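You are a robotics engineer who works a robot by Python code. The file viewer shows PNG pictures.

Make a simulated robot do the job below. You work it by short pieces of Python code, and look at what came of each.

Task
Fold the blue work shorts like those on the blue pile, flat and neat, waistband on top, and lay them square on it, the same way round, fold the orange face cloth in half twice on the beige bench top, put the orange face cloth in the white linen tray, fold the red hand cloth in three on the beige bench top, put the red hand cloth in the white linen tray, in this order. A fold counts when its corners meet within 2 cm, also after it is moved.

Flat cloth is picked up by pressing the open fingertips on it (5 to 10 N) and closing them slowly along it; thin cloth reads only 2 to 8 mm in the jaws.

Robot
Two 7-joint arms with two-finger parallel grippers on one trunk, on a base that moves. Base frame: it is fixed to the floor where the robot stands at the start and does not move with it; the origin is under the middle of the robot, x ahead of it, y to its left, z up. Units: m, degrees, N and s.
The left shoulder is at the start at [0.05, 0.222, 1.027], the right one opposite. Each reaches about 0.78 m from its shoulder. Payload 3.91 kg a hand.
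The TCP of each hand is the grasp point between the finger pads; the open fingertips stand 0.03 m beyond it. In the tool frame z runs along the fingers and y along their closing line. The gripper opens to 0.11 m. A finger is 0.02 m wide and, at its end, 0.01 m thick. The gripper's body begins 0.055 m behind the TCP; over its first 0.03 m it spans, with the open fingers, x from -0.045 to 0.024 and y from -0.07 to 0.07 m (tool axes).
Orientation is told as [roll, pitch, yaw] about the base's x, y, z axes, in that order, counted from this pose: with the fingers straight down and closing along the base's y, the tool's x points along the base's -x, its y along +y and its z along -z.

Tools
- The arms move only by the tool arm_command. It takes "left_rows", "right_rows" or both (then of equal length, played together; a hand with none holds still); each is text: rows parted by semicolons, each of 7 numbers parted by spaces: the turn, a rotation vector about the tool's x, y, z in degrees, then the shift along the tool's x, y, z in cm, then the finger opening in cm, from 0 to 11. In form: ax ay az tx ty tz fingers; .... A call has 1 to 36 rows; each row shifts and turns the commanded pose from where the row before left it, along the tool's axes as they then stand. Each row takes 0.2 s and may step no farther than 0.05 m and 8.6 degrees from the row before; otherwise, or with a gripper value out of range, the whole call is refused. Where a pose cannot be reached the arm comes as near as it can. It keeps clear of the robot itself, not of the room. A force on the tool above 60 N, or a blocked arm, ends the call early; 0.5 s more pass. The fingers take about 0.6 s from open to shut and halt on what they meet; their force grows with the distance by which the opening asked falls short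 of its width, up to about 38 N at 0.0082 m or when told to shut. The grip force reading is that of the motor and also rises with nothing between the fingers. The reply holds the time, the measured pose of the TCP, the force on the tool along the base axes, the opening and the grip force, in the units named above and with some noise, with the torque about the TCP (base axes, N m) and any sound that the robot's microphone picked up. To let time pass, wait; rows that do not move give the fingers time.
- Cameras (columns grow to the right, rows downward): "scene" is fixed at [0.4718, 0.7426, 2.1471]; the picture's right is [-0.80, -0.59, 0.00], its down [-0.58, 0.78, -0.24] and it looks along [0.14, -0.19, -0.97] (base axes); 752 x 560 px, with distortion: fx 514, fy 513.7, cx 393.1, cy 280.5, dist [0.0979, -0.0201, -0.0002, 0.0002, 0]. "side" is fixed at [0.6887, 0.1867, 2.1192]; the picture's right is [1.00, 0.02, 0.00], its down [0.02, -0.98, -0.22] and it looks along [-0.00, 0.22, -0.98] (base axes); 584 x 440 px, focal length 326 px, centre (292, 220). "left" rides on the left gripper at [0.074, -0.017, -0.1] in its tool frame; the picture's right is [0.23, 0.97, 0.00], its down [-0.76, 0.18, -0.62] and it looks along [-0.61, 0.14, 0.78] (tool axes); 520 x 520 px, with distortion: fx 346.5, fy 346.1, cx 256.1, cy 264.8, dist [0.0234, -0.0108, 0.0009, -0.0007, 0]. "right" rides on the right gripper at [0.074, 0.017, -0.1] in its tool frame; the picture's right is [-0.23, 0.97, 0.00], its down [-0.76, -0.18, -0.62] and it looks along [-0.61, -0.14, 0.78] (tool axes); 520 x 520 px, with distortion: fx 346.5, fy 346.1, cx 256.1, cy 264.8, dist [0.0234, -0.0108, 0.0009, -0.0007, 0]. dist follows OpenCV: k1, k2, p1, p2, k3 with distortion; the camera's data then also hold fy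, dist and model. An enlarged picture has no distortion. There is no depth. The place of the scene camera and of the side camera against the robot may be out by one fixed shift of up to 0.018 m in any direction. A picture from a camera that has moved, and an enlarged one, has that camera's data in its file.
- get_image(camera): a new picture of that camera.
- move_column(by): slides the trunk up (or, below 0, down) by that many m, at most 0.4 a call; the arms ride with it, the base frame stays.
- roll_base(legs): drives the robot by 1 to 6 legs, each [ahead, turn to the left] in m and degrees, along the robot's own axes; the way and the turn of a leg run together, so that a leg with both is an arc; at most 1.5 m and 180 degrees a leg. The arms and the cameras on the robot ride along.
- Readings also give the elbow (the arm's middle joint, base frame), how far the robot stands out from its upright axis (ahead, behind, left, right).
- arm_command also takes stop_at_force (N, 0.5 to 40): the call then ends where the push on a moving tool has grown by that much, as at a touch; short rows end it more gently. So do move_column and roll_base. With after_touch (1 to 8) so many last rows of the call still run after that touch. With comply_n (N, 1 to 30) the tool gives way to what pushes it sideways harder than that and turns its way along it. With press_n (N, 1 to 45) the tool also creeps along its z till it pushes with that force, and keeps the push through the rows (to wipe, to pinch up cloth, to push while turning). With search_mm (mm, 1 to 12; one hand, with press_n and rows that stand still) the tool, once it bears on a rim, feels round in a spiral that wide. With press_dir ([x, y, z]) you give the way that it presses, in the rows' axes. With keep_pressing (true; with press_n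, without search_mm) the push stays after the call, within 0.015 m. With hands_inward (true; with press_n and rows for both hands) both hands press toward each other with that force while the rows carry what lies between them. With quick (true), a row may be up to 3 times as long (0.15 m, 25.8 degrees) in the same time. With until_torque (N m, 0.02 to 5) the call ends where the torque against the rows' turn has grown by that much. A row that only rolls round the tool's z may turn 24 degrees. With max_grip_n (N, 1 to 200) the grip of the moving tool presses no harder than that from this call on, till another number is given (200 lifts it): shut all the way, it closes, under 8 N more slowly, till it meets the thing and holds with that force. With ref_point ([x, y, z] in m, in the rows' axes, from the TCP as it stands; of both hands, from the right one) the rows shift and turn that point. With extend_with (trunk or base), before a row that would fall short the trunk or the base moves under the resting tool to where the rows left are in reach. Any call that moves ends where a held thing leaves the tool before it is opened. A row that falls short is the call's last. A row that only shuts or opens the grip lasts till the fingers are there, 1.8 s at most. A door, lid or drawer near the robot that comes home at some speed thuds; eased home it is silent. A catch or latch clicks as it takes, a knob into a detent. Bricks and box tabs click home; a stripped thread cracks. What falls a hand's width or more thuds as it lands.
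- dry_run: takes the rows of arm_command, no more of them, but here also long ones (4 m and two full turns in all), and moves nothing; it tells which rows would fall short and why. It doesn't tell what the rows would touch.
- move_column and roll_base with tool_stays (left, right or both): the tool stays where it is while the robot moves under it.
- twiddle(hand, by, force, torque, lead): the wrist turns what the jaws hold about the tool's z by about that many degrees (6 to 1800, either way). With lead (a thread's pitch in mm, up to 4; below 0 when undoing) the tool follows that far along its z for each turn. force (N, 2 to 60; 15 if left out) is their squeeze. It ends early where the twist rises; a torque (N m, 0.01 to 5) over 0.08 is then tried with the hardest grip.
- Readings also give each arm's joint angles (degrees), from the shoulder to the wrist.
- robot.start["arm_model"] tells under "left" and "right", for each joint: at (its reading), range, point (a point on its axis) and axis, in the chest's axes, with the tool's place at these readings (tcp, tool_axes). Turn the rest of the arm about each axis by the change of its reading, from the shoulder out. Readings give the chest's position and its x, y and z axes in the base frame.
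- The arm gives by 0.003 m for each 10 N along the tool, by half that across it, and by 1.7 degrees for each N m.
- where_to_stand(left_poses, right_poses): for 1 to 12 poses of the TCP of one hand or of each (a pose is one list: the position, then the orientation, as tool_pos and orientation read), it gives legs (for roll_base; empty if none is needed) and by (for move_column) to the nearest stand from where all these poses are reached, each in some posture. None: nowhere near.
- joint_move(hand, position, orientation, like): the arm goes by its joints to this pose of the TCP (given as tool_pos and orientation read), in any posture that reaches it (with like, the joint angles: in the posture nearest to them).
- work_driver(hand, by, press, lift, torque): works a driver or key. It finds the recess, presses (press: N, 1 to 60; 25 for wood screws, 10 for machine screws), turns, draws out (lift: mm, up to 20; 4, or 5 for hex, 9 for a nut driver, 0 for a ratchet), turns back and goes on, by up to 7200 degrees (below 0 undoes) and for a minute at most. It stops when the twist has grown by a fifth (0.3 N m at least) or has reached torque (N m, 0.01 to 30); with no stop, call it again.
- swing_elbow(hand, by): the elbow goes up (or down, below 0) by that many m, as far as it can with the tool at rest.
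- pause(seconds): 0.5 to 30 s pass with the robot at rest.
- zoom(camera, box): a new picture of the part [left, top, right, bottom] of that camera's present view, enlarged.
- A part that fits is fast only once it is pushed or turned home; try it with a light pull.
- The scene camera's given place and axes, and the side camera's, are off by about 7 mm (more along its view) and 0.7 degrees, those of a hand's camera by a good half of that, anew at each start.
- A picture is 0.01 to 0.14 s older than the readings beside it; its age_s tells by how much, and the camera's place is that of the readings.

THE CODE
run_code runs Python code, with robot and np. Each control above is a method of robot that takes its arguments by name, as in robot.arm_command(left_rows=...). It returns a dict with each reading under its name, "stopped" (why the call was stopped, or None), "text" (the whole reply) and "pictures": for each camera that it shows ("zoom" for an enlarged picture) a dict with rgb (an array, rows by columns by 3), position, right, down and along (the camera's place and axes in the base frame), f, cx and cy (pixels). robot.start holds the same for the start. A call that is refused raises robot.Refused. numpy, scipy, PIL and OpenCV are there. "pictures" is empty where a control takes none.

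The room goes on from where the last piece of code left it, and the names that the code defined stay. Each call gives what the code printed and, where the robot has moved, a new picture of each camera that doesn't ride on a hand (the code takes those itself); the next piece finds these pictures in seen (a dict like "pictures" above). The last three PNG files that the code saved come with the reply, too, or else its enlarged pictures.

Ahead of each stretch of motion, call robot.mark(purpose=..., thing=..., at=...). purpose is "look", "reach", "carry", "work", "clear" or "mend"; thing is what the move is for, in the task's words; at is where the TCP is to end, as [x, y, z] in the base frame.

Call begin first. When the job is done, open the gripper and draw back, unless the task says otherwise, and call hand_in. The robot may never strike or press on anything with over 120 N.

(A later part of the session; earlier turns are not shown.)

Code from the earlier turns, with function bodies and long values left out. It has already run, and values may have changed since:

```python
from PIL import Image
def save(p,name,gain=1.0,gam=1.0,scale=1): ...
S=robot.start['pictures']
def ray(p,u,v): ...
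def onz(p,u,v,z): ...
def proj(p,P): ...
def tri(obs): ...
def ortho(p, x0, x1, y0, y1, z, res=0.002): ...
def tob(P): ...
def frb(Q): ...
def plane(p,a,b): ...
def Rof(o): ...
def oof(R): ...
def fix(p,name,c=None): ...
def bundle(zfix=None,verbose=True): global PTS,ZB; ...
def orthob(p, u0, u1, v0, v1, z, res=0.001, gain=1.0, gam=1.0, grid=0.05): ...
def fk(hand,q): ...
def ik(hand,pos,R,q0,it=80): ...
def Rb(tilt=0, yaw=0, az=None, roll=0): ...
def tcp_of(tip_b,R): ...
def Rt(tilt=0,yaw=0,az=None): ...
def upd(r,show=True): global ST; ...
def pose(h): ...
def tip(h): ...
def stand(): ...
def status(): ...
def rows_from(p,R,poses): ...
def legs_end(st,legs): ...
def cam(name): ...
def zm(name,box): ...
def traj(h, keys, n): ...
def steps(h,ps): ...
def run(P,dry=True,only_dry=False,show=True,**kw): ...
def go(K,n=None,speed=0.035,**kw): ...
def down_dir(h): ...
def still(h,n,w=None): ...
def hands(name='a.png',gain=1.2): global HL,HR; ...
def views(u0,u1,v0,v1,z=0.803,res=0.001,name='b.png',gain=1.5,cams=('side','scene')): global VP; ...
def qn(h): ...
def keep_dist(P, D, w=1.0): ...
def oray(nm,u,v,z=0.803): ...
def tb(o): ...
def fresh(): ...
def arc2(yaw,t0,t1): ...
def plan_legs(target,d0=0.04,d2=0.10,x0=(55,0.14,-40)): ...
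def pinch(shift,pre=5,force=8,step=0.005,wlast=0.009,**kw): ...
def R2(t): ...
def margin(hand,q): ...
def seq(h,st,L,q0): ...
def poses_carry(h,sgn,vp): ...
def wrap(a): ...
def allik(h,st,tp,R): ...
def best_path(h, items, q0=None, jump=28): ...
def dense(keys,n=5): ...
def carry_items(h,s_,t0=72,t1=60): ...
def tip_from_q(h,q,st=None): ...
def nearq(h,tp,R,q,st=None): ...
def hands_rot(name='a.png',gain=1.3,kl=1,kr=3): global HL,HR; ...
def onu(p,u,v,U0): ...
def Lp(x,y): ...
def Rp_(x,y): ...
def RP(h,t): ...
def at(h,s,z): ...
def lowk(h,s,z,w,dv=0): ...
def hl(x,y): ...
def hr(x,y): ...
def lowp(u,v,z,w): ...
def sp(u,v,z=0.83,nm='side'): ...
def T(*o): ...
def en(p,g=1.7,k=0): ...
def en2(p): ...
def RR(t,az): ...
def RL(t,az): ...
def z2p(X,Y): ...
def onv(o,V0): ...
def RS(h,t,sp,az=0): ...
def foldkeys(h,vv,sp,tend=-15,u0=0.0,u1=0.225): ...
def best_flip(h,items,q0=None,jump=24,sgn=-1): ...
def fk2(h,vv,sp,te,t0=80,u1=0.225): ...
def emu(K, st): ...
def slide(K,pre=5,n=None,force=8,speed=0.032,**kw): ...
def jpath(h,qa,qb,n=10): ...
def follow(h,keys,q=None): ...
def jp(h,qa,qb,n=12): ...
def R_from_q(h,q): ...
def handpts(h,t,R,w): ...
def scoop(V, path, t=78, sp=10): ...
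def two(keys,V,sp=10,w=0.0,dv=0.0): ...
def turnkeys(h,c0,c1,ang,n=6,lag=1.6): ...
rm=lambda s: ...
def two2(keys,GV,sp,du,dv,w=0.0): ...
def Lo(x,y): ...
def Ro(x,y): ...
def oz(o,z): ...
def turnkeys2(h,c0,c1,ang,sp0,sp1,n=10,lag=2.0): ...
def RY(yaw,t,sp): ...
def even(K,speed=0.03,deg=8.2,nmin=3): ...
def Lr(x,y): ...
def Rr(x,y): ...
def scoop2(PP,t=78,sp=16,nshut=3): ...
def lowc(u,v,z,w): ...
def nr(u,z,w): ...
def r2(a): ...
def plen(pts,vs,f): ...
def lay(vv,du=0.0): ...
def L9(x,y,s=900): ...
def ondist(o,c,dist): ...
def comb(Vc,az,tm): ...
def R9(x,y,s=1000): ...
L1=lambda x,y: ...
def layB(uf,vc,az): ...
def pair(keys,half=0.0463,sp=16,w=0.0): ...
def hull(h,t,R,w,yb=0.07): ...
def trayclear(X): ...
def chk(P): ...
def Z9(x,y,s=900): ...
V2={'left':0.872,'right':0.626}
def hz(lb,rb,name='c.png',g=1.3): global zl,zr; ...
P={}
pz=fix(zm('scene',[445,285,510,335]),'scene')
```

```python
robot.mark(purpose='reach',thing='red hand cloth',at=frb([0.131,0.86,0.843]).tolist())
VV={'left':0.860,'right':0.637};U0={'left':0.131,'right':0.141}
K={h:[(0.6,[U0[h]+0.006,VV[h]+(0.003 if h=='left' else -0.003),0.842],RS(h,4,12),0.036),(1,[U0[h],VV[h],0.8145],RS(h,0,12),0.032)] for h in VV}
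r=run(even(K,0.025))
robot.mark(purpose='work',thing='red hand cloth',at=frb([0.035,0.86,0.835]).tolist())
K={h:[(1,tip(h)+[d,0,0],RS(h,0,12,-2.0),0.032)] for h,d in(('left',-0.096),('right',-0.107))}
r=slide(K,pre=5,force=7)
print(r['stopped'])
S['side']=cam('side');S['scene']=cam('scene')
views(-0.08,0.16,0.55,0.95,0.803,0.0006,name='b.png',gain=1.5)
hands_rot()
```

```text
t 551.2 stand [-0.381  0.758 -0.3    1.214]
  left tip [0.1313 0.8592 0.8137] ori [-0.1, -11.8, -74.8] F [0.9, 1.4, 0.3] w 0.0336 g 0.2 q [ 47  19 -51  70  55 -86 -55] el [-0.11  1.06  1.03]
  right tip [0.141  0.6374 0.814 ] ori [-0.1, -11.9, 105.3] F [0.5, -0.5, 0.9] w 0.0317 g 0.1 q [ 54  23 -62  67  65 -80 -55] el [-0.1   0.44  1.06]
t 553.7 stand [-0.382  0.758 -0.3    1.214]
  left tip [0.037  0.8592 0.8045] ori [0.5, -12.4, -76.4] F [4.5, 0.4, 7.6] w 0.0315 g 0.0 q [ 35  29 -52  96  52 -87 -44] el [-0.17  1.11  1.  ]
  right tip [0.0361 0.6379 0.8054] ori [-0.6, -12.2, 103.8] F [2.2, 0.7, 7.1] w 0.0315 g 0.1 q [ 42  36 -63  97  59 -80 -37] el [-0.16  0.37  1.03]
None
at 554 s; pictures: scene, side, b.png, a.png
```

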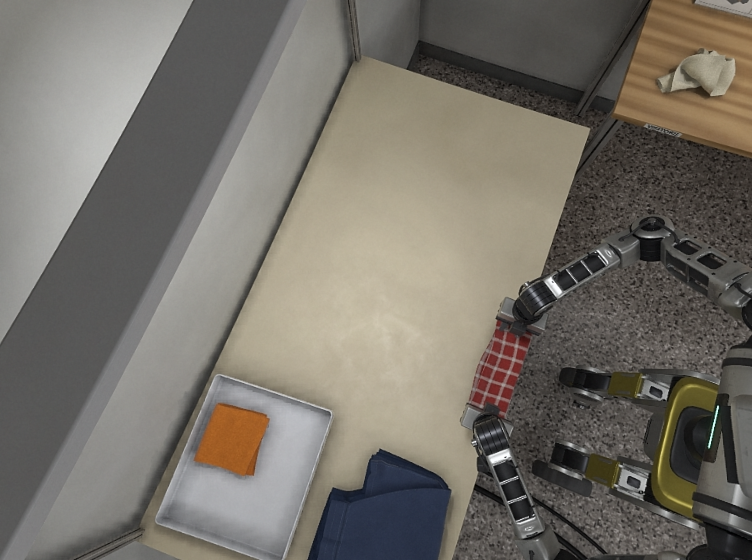

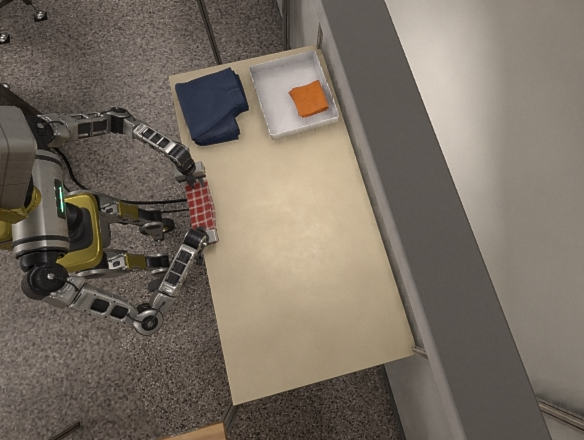

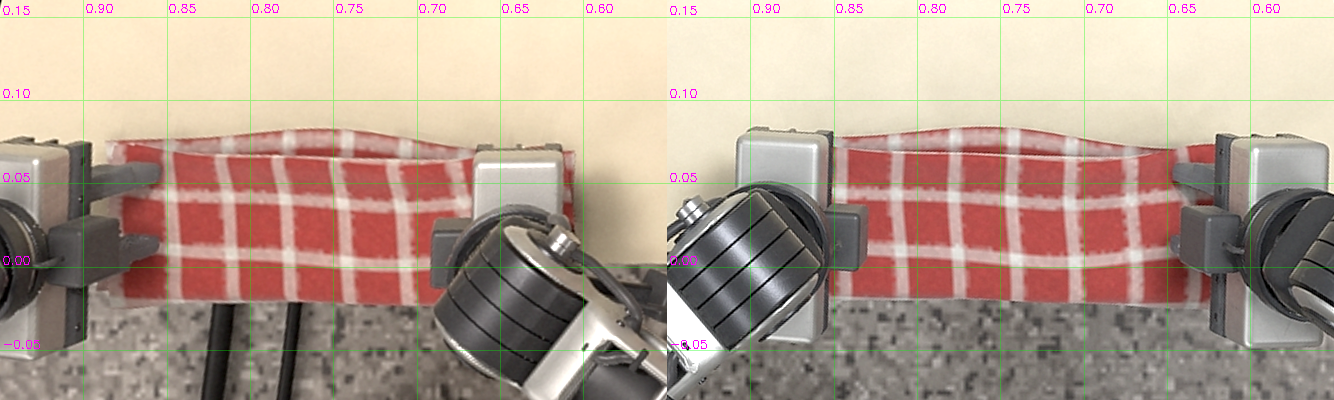

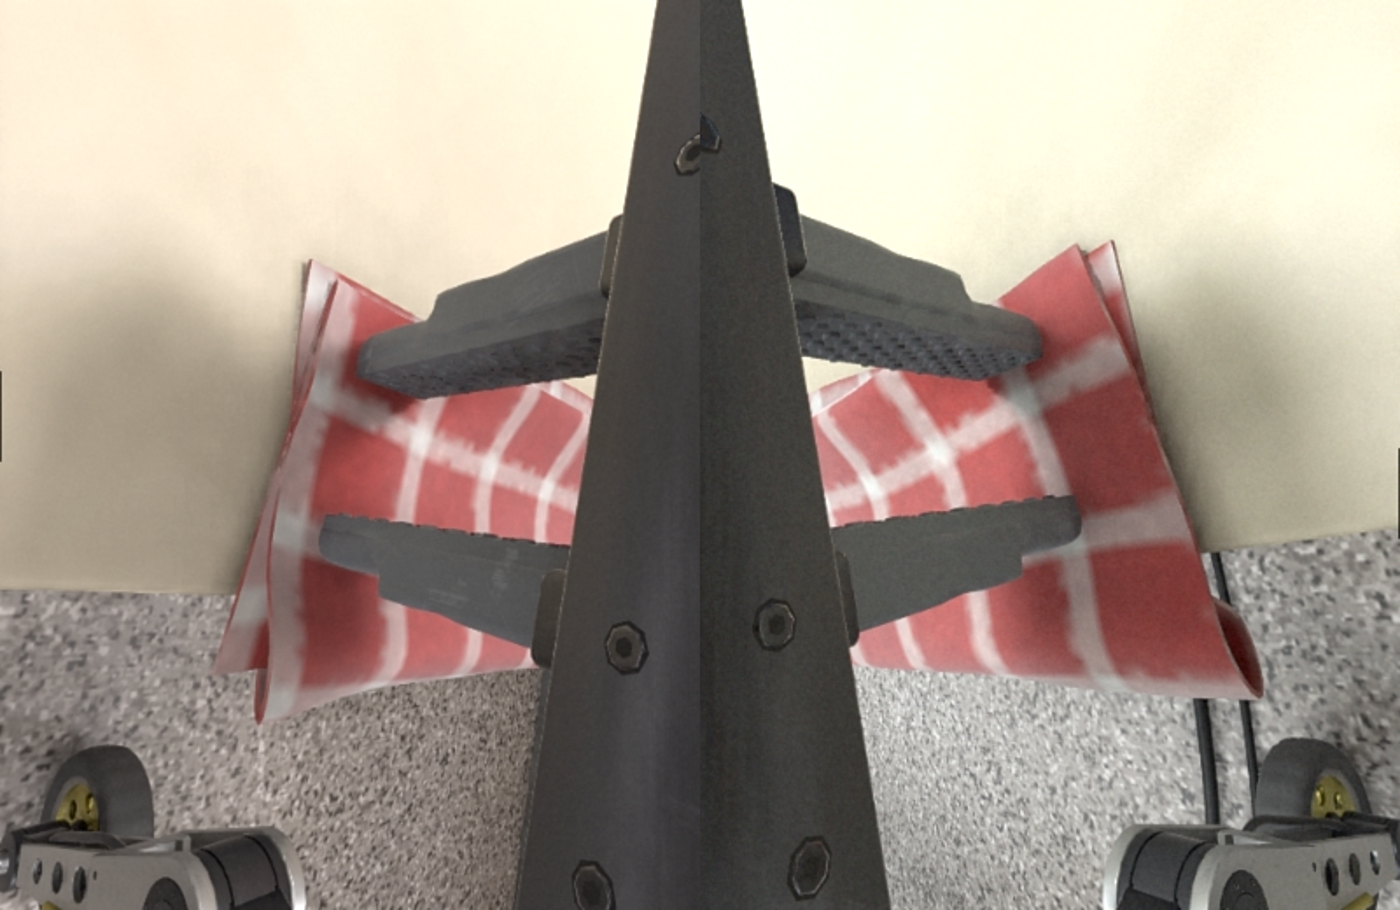

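```python
robot.mark(purpose='reach',thing='red hand cloth',at=frb([-0.036,0.626,0.80]).tolist())
VG={'left':0.867,'right':0.626};VO={'left':0.912,'right':0.580}
def swingK(h):
    v0=tip(h)[1]
    return [(0.15,[0.032,v0,0.827],RS(h,4,12),0.04),(0.52,[0.000,VO[h],0.843],RS(h,45,12),0.06),(0.80,[-0.012,VO[h],0.801],RS(h,75,12),0.066),(1,[-0.006,VG[h],0.796],RS(h,79,12),0.066)]
r=run(even({'right':swingK('right')},0.03))
S['side']=cam('side');S['scene']=cam('scene')
views(-0.08,0.16,0.55,0.95,0.803,0.0006,name='b.png',gain=1.5)
hands_rot()
hz((150,500,400,750),(950,290,1250,590),g=1.6)
```

```text
t 556.6 stand [-0.382  0.757 -0.3    1.214]
  left tip [0.0369 0.8593 0.8045] ori [0.4, -12.4, -76.4] F [4.2, 0.2, 7.2] w 0.0315 g 0.0 q [ 35  29 -52  96  53 -87 -44] el [-0.17  1.11  1.  ]
  right tip [-0.0082  0.6257  0.7925] ori [-78.9, -2.5, 117.1] F [0.7, -2.5, 2.2] w 0.0658 g 0.1 q [ -4  40 -62 102 -82 -49  26] el [-0.34  0.36  0.97]
at 557 s; pictures: scene, side, b.png, a.png, c.png
```

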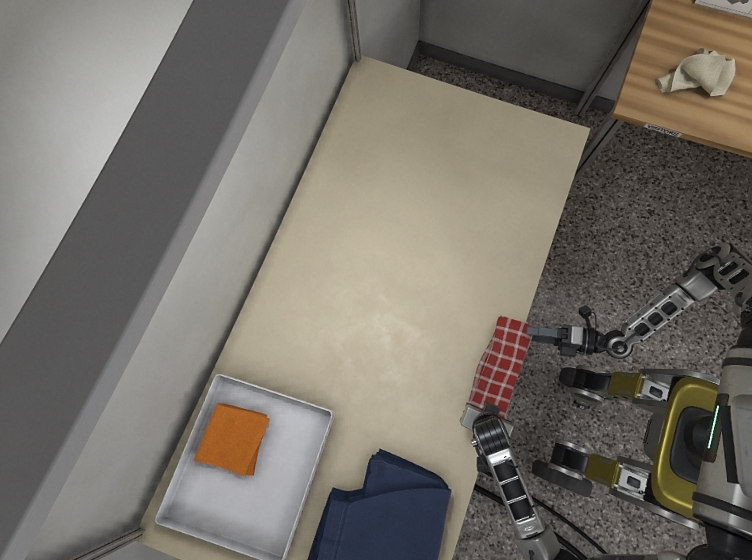

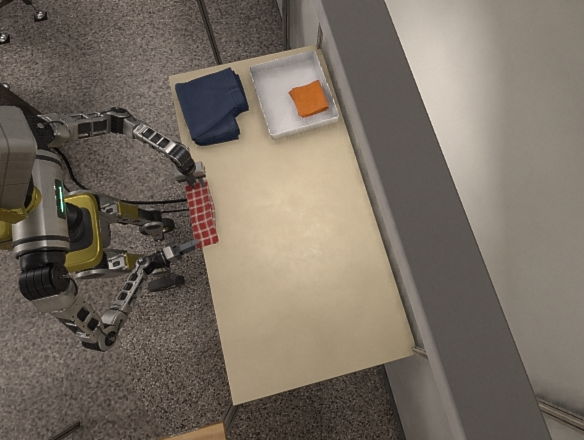

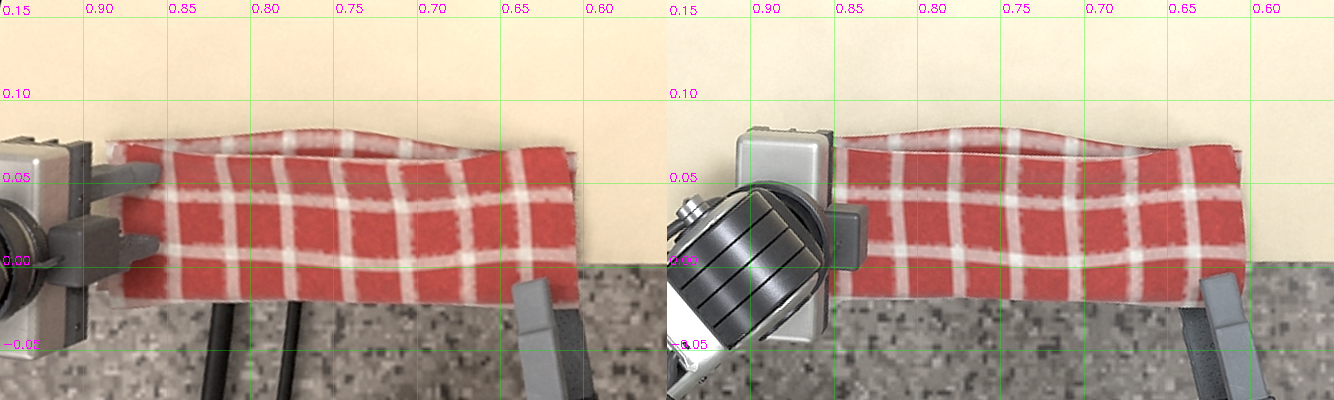

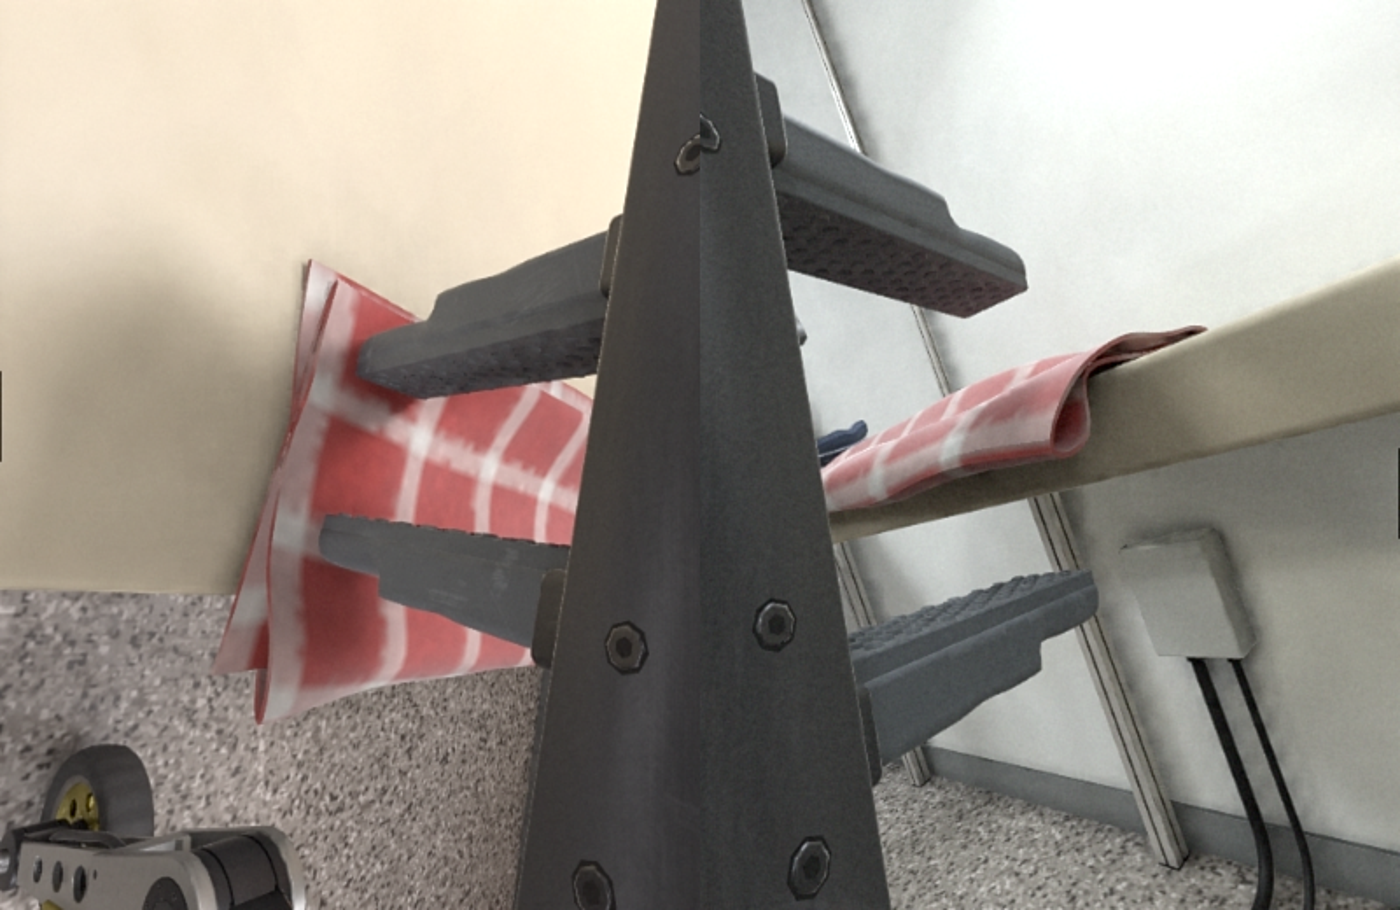

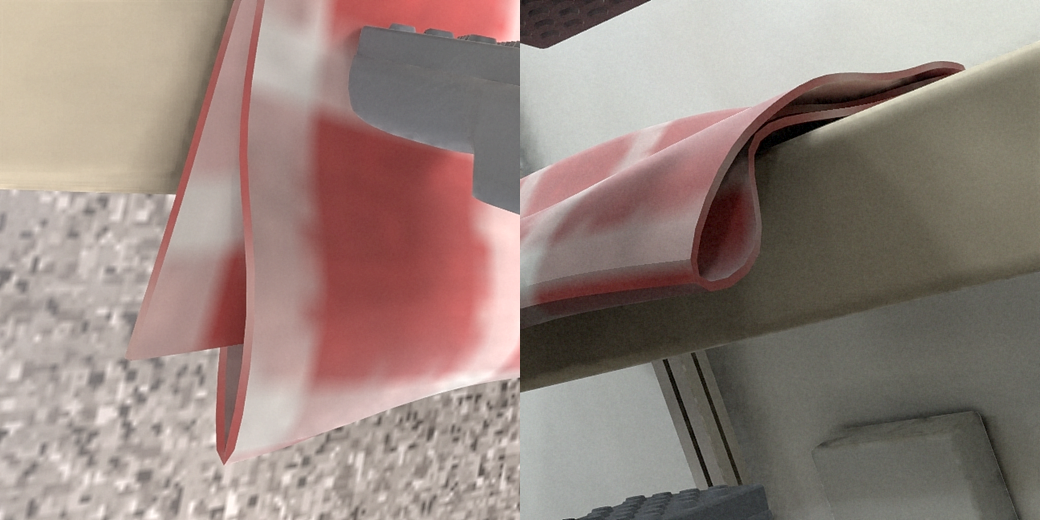

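```python
path=[(-0.007,0.764,0.064),(-0.003,0.770,0.058),(-0.0025,0.777,0.05),(-0.0035,0.784,0.042),(-0.005,0.790,0.034),(-0.0065,0.795,0.028),(-0.007,0.799,0.022)]
r=scoop2({'right':[(u,VG['right'],z,w) for u,z,w in path]},t=82,sp=12,nshut=0)
S['side']=cam('side');S['scene']=cam('scene')
views(-0.08,0.16,0.55,0.95,0.803,0.0006,name='b.png',gain=1.5)
hands_rot()
a=Rp_(930,330);b=Rp_(1230,530);zr=zm('right',[min(a[0],b[0]),min(a[1],b[1]),max(a[0],b[0]),max(a[1],b[1])])
im=Image.fromarray(en(zr,2.2,3));im.resize((im.width*2,im.height*2),Image.BICUBIC).save('c.png')
```

```text
t 558.3 stand [-0.382  0.757 -0.3    1.214]
  left tip [0.0369 0.8593 0.8045] ori [0.4, -12.4, -76.4] F [4.1, 0.1, 7.5] w 0.0315 g 0.1 q [ 35  29 -52  96  53 -87 -44] el [-0.17  1.11  1.  ]
  right tip [-0.0052  0.6256  0.8098] ori [-82.1, -1.5, 117.2] F [1.7, -0.4, 1.8] w 0.0216 g 0.0 q [ -4  40 -62 104 -85 -50  26] el [-0.34  0.36  0.98]
at 558 s; pictures: scene, side, b.png, a.png, c.png
```

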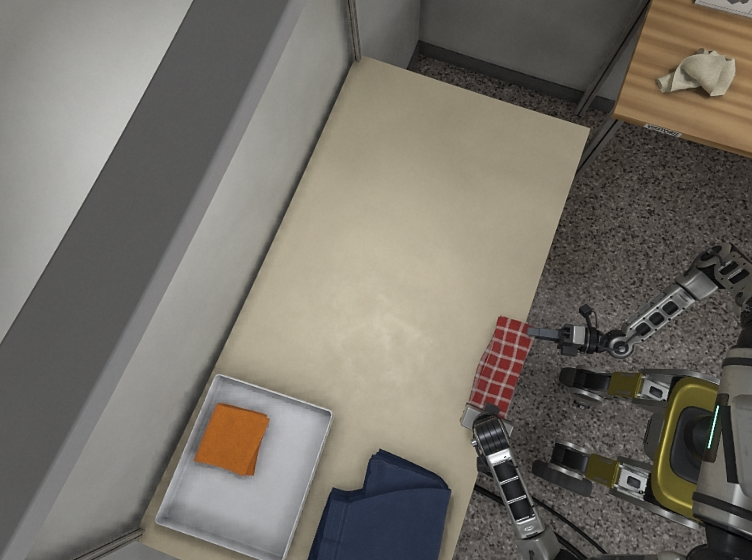

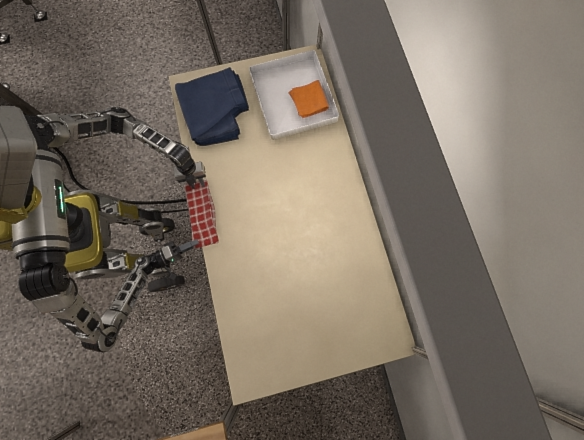

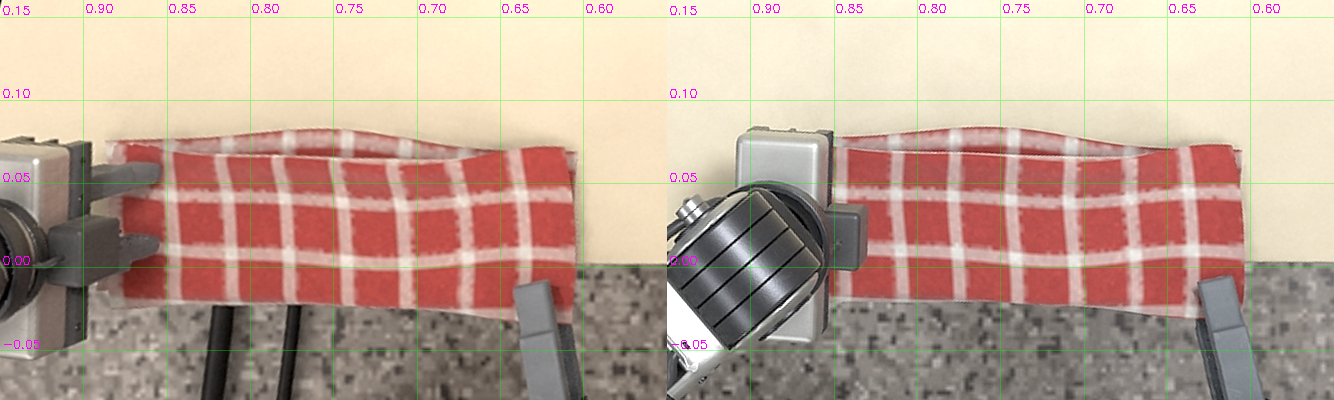

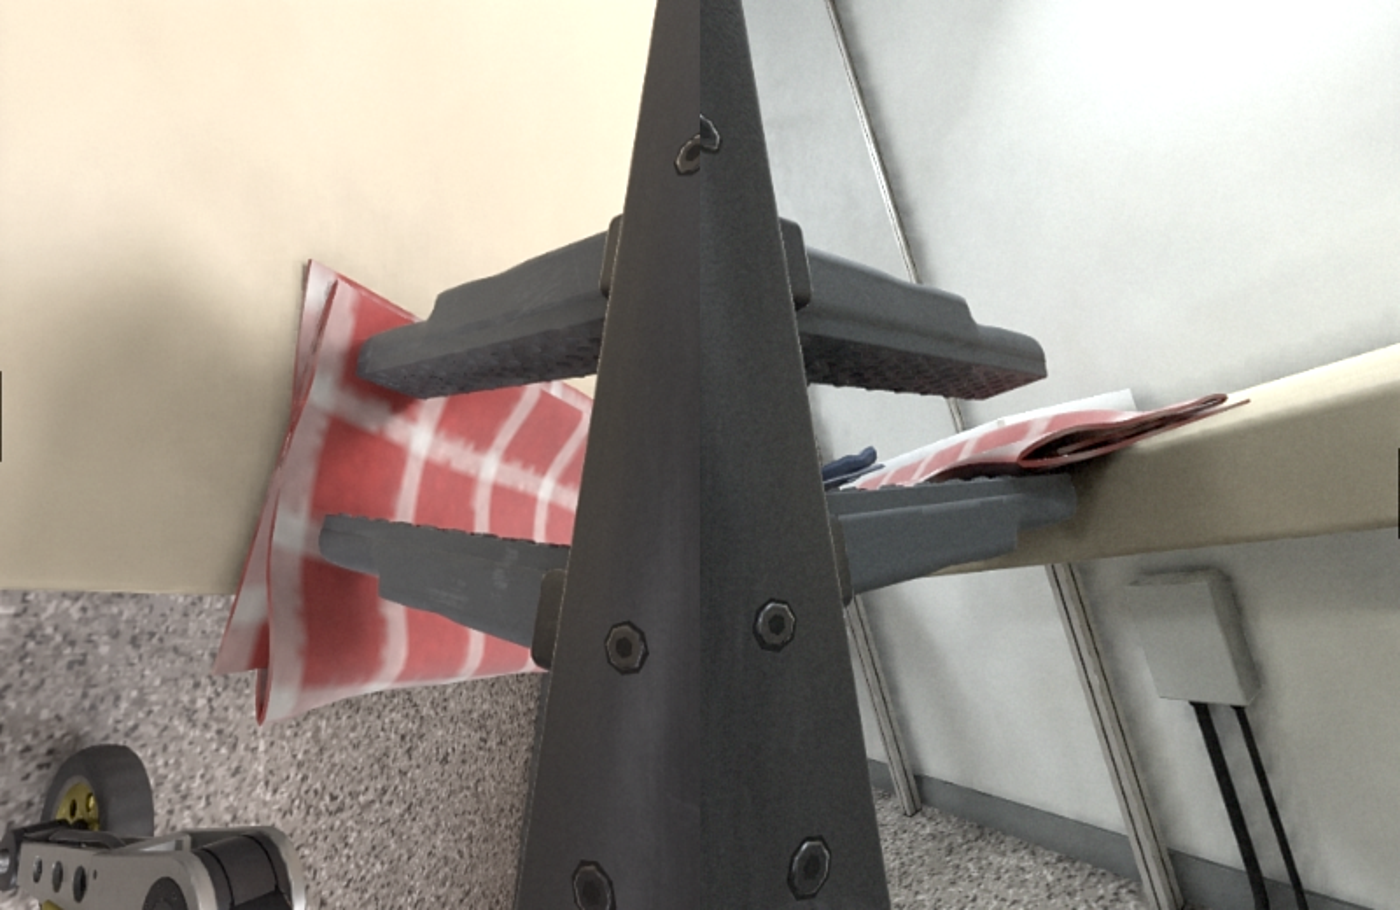

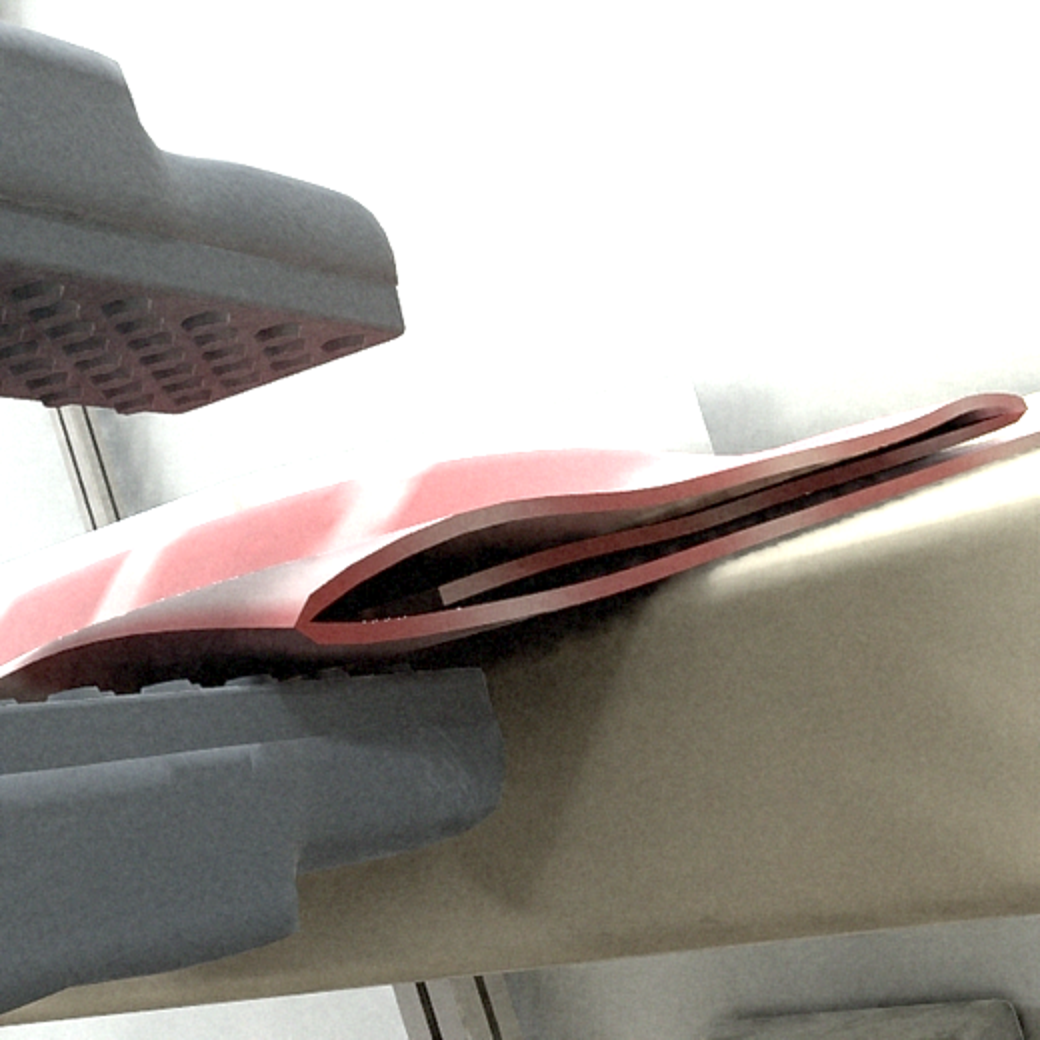

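```python
pzr=fix(zr,'right')
def Zr(x,y,p=None,s=2): 
    p=pzr if p is None else p;H=p['rgb'].shape[0];return (p,y/s,H-1-x/s)
print('nose',[onv(Zr(300,626),v) for v in(0.603,0.605,0.607)])
print('inner',[onv(Zr(441,596),v) for v in(0.609,0.611,0.613,0.615)])
print('first nose',[onv(Zr(1025,405),v) for v in(0.610,0.612,0.614)], 'far',onv(Rr(1250,401),0.605))
a=Rp_(1090,330);b=Rp_(1290,530);z2=zm('right',[min(a[0],b[0]),min(a[1],b[1]),max(a[0],b[0]),max(a[1],b[1])])
Image.fromarray(en(z2,1.5,3)).save('c.png')
obs_inner=Zr(441,596);obs_nose=Zr(300,626)
```

```text
nose [array([-0.0359,  0.603 ,  0.8044]), array([-0.0337,  0.605 ,  0.8044]), array([-0.0315,  0.607 ,  0.8043])]
inner [array([-0.0164,  0.609 ,  0.8035]), array([-0.0139,  0.611 ,  0.8034]), array([-0.0113,  0.613 ,  0.8034]), array([-0.0088,  0.615 ,  0.8033])]
first nose [array([0.0707, 0.61  , 0.8038]), array([0.0754, 0.612 , 0.8037]), array([0.08  , 0.614 , 0.8037])] far [0.0736 0.605  0.8006]
at 558 s; pictures: c.png
```

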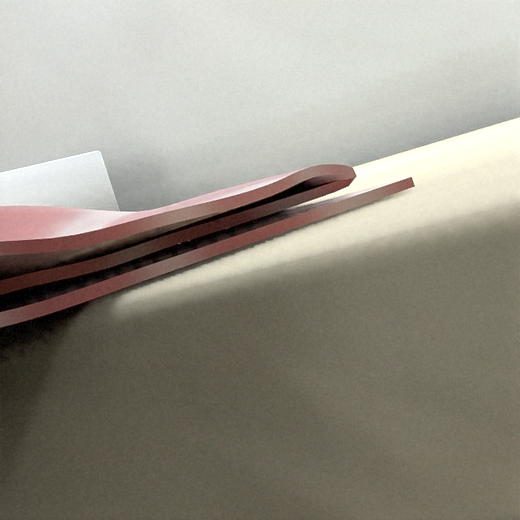

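```python
a=Rp_(1005,385);b=Rp_(1155,535);box=[min(a[0],b[0]),min(a[1],b[1]),max(a[0],b[0]),max(a[1],b[1])]
zs=[zm('right',box) for i in range(6)];z3=dict(zs[0]);z3['rgb']=np.mean([z['rgb'].astype(float) for z in zs],0)
im=(np.clip(np.rot90(z3['rgb'],3)/255*2.5,0,1)**0.6*255).astype(np.uint8)
Image.fromarray(im).resize((1300,1300),Image.BICUBIC).crop((0,250,1300,950)).save('c.png')
pz3=fix(z3,'right')
views(-0.05,0.09,0.58,0.70,0.806,0.0002,name='b.png',gain=1.5)
```

```text
at 558 s; pictures: c.png, b.png
```

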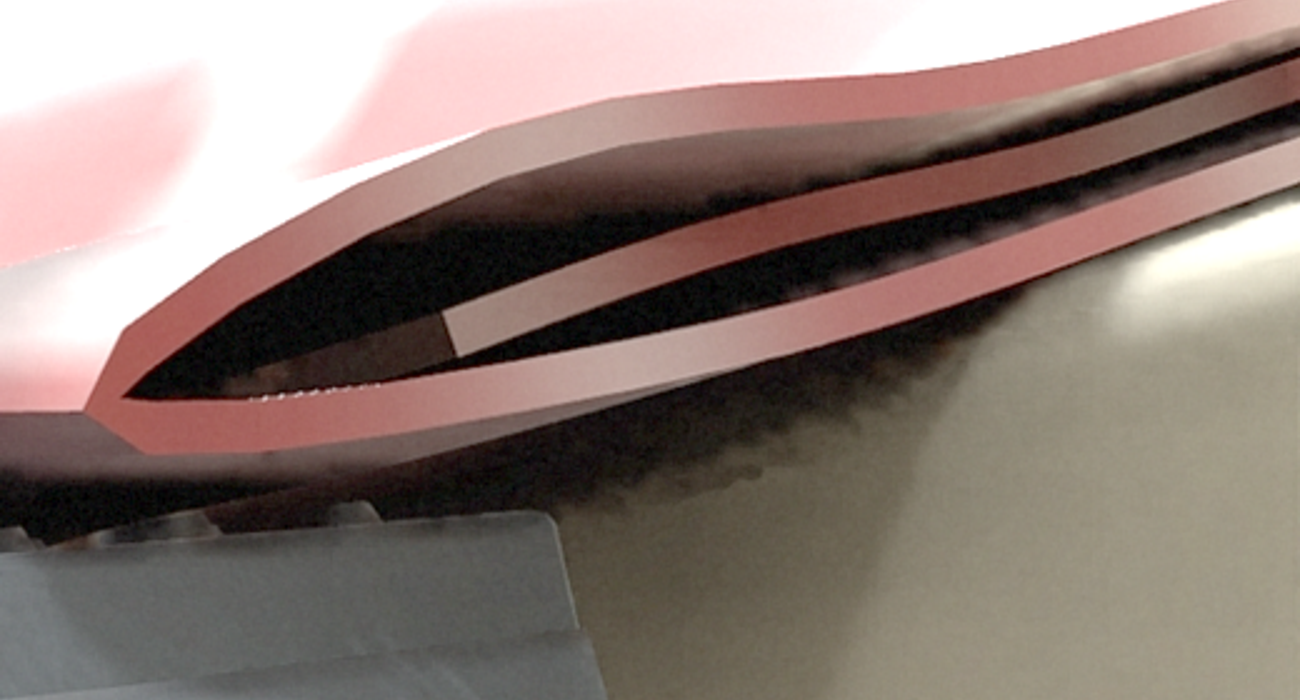

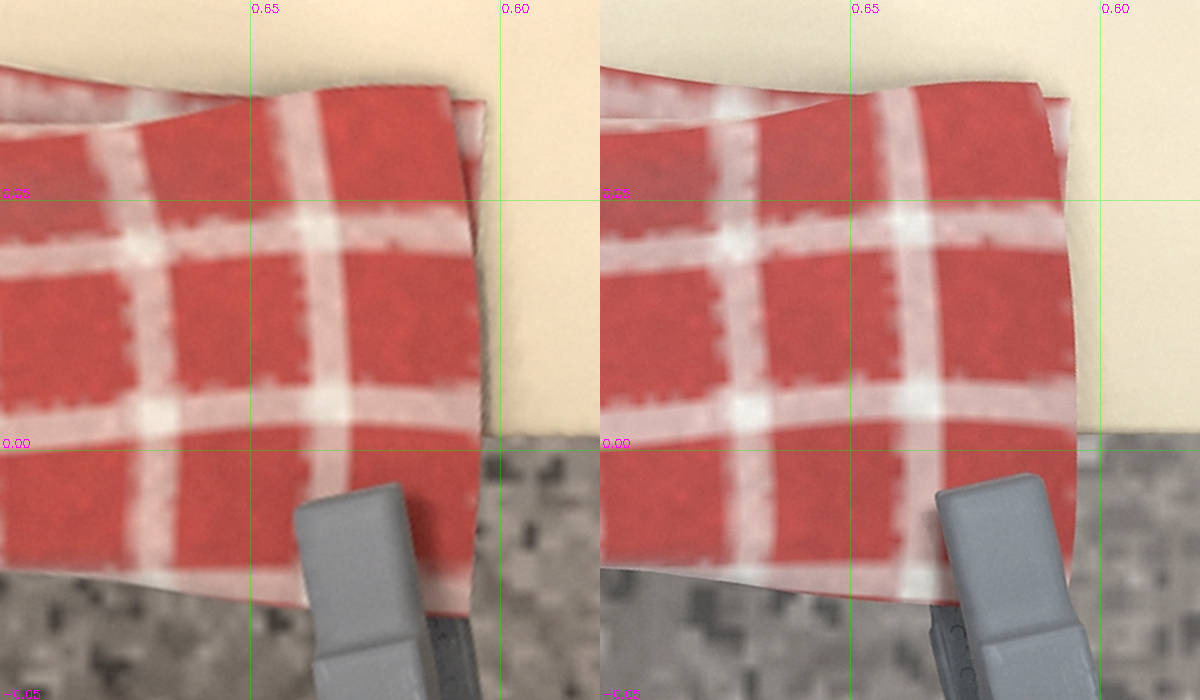

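```python
r=scoop2({'right':[(-0.0045,VG['right'],0.800,0.013),(-0.004,VG['right'],0.8003,0.0)]},t=80,sp=12,nshut=1)
robot.mark(purpose='reach',thing='red hand cloth',at=frb([-0.036,0.867,0.80]).tolist())
VG['left']=0.864
r=run(even({'left':swingK('left')},0.03))
S['side']=cam('side');S['scene']=cam('scene')
views(-0.08,0.16,0.55,0.95,0.803,0.0006,name='b.png',gain=1.5)
hands_rot()
hz((200,300,500,600),(950,310,1250,610),g=1.8)
```

```text
t 559.1 stand [-0.382  0.758 -0.3    1.215]
  left tip [0.0368 0.8594 0.8046] ori [0.4, -12.4, -76.4] F [4.4, 0.0, 6.9] w 0.0315 g 0.1 q [ 35  29 -52  96  53 -87 -44] el [-0.17  1.11  1.  ]
  right tip [-0.003   0.6262  0.8027] ori [-80.5, -2.0, 117.0] F [0.2, -1.3, 9.9] w 0.0032 g 38.5 q [ -4  40 -62 103 -83 -49  26] el [-0.34  0.36  0.97]
t 562.2 stand [-0.382  0.758 -0.3    1.214]
  left tip [-0.0076  0.8642  0.7923] ori [78.8, -2.3, -86.6] F [3.0, 1.3, -1.8] w 0.0667 g 0.1 q [-14  30 -49 101 -89 -40  21] el [-0.38  1.12  0.96]
  right tip [-0.0029  0.6263  0.8028] ori [-80.7, -2.0, 117.0] F [-0.6, -2.1, 9.9] w 0.0032 g 38.0 q [ -4  39 -62 103 -84 -49  26] el [-0.34  0.36  0.97]
at 562 s; pictures: scene, side, b.png, a.png, c.png
```

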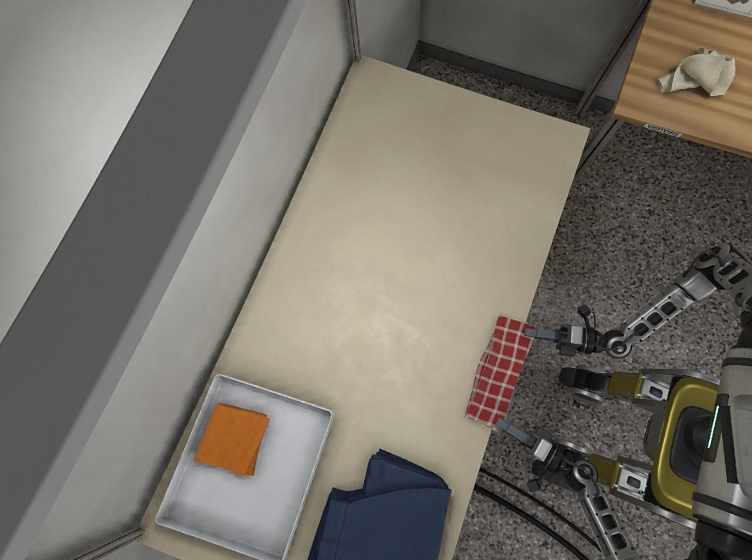

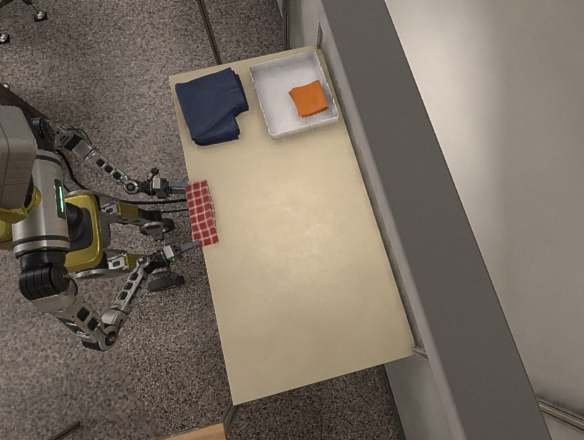

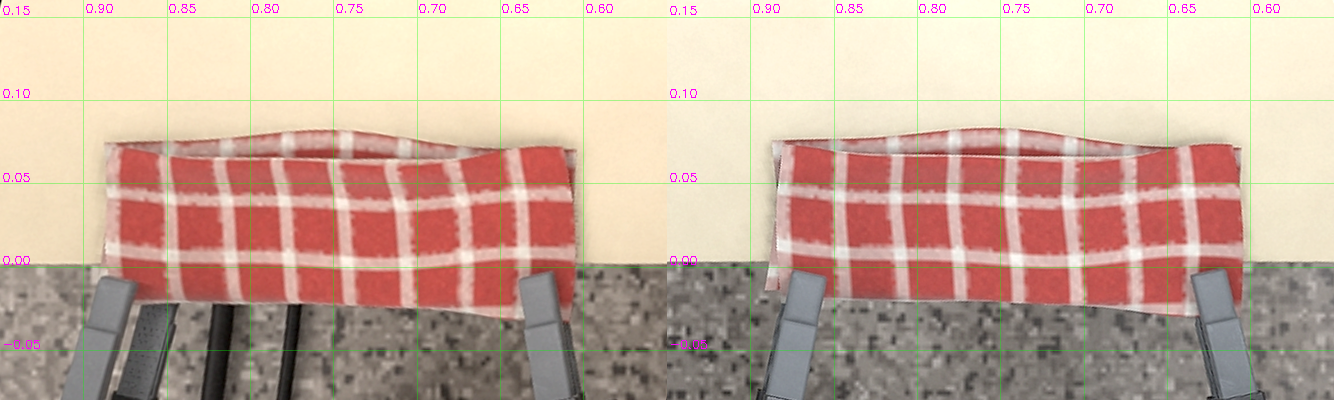

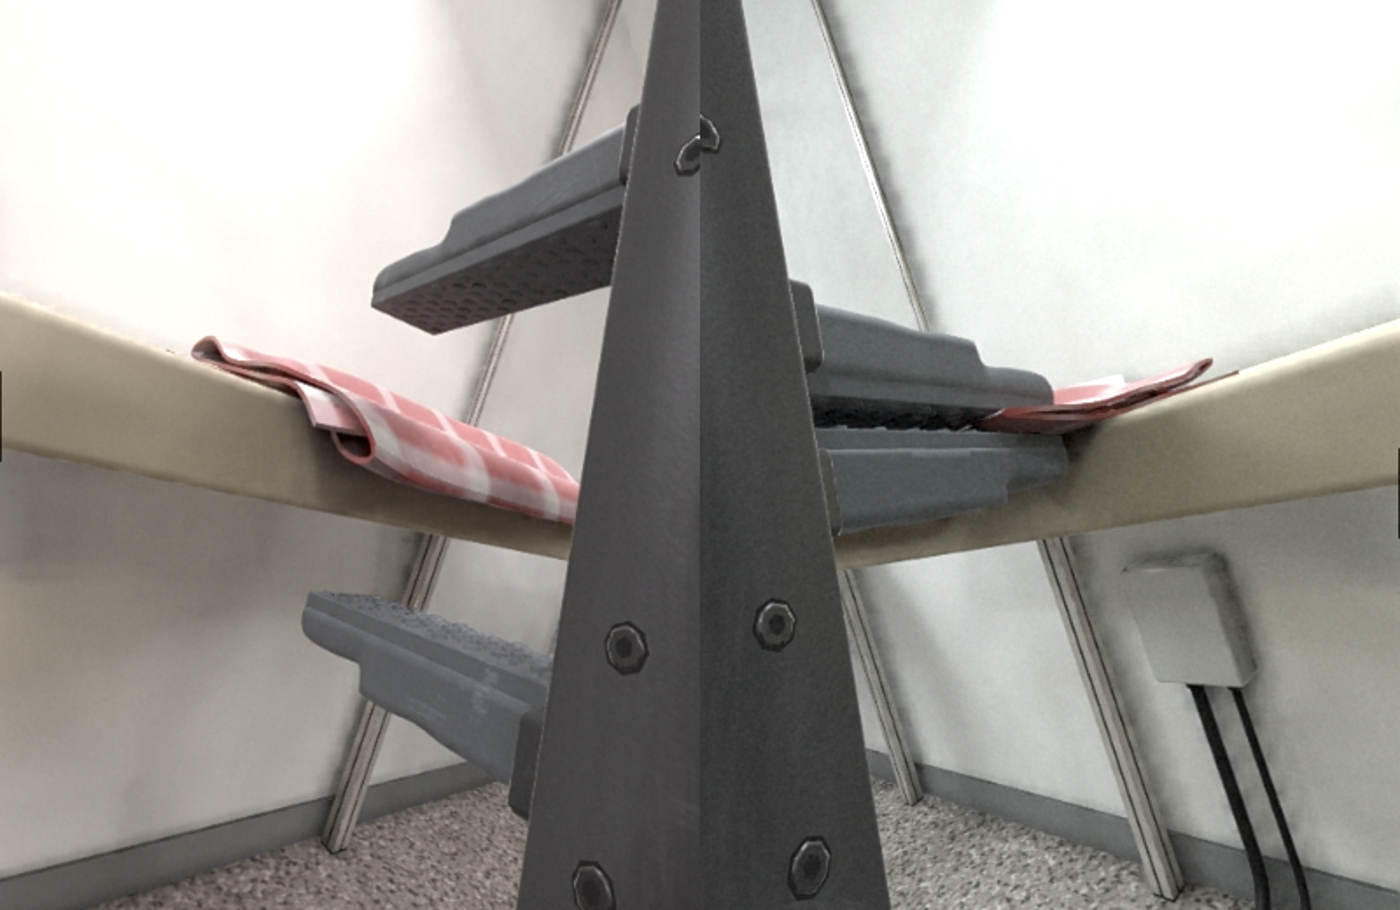

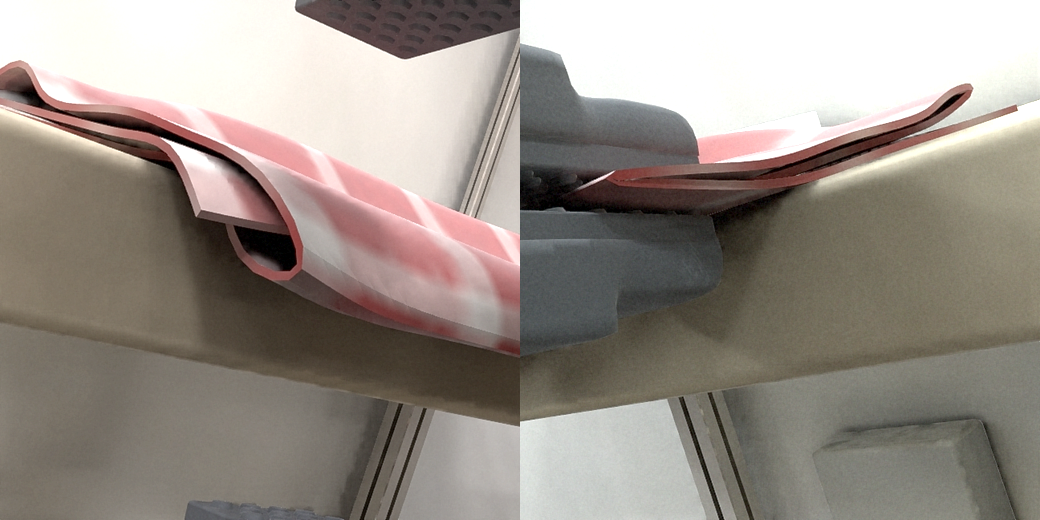

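```python
path=[(-0.007,0.766,0.062),(-0.003,0.772,0.056),(-0.0025,0.778,0.049),(-0.0035,0.784,0.042),(-0.005,0.790,0.034),(-0.006,0.795,0.027),(-0.006,0.799,0.020),(-0.0048,0.8005,0.013),(-0.0045,0.801,0.0)]
r=scoop2({'left':[(u,VG['left'],z,w) for u,z,w in path]},t=81,sp=12,nshut=1)
S['side']=cam('side');S['scene']=cam('scene')
views(-0.08,0.16,0.55,0.95,0.803,0.0006,name='b.png',gain=1.5)
hz((150,310,450,610),(950,310,1250,610),g=1.8)
p=fix(S['side'],'side');q=fix(S['scene'],'scene')
Image.fromarray(np.hstack([orthob(p,-0.9,0.3,0.3,1.5,0.0,0.002,2.0,0.8,0.1),orthob(q,-0.9,0.3,0.3,1.5,0.0,0.002,2.0,0.8,0.1)])).save('a.png')
```

```text
t 565.0 stand [-0.382  0.758 -0.3    1.214]
  left tip [-0.0052  0.8646  0.8012] ori [81.4, -1.7, -86.3] F [3.8, 0.2, 0.6] w 0.0032 g 38.3 q [-14  30 -50 101 -92 -41  23] el [-0.38  1.12  0.95]
  right tip [-0.0029  0.6262  0.8028] ori [-80.7, -2.0, 117.0] F [-0.7, -2.1, 10.0] w 0.0032 g 37.5 q [ -4  39 -62 103 -84 -49  26] el [-0.34  0.36  0.97]
at 565 s; pictures: scene, side, b.png, c.png, a.png
```

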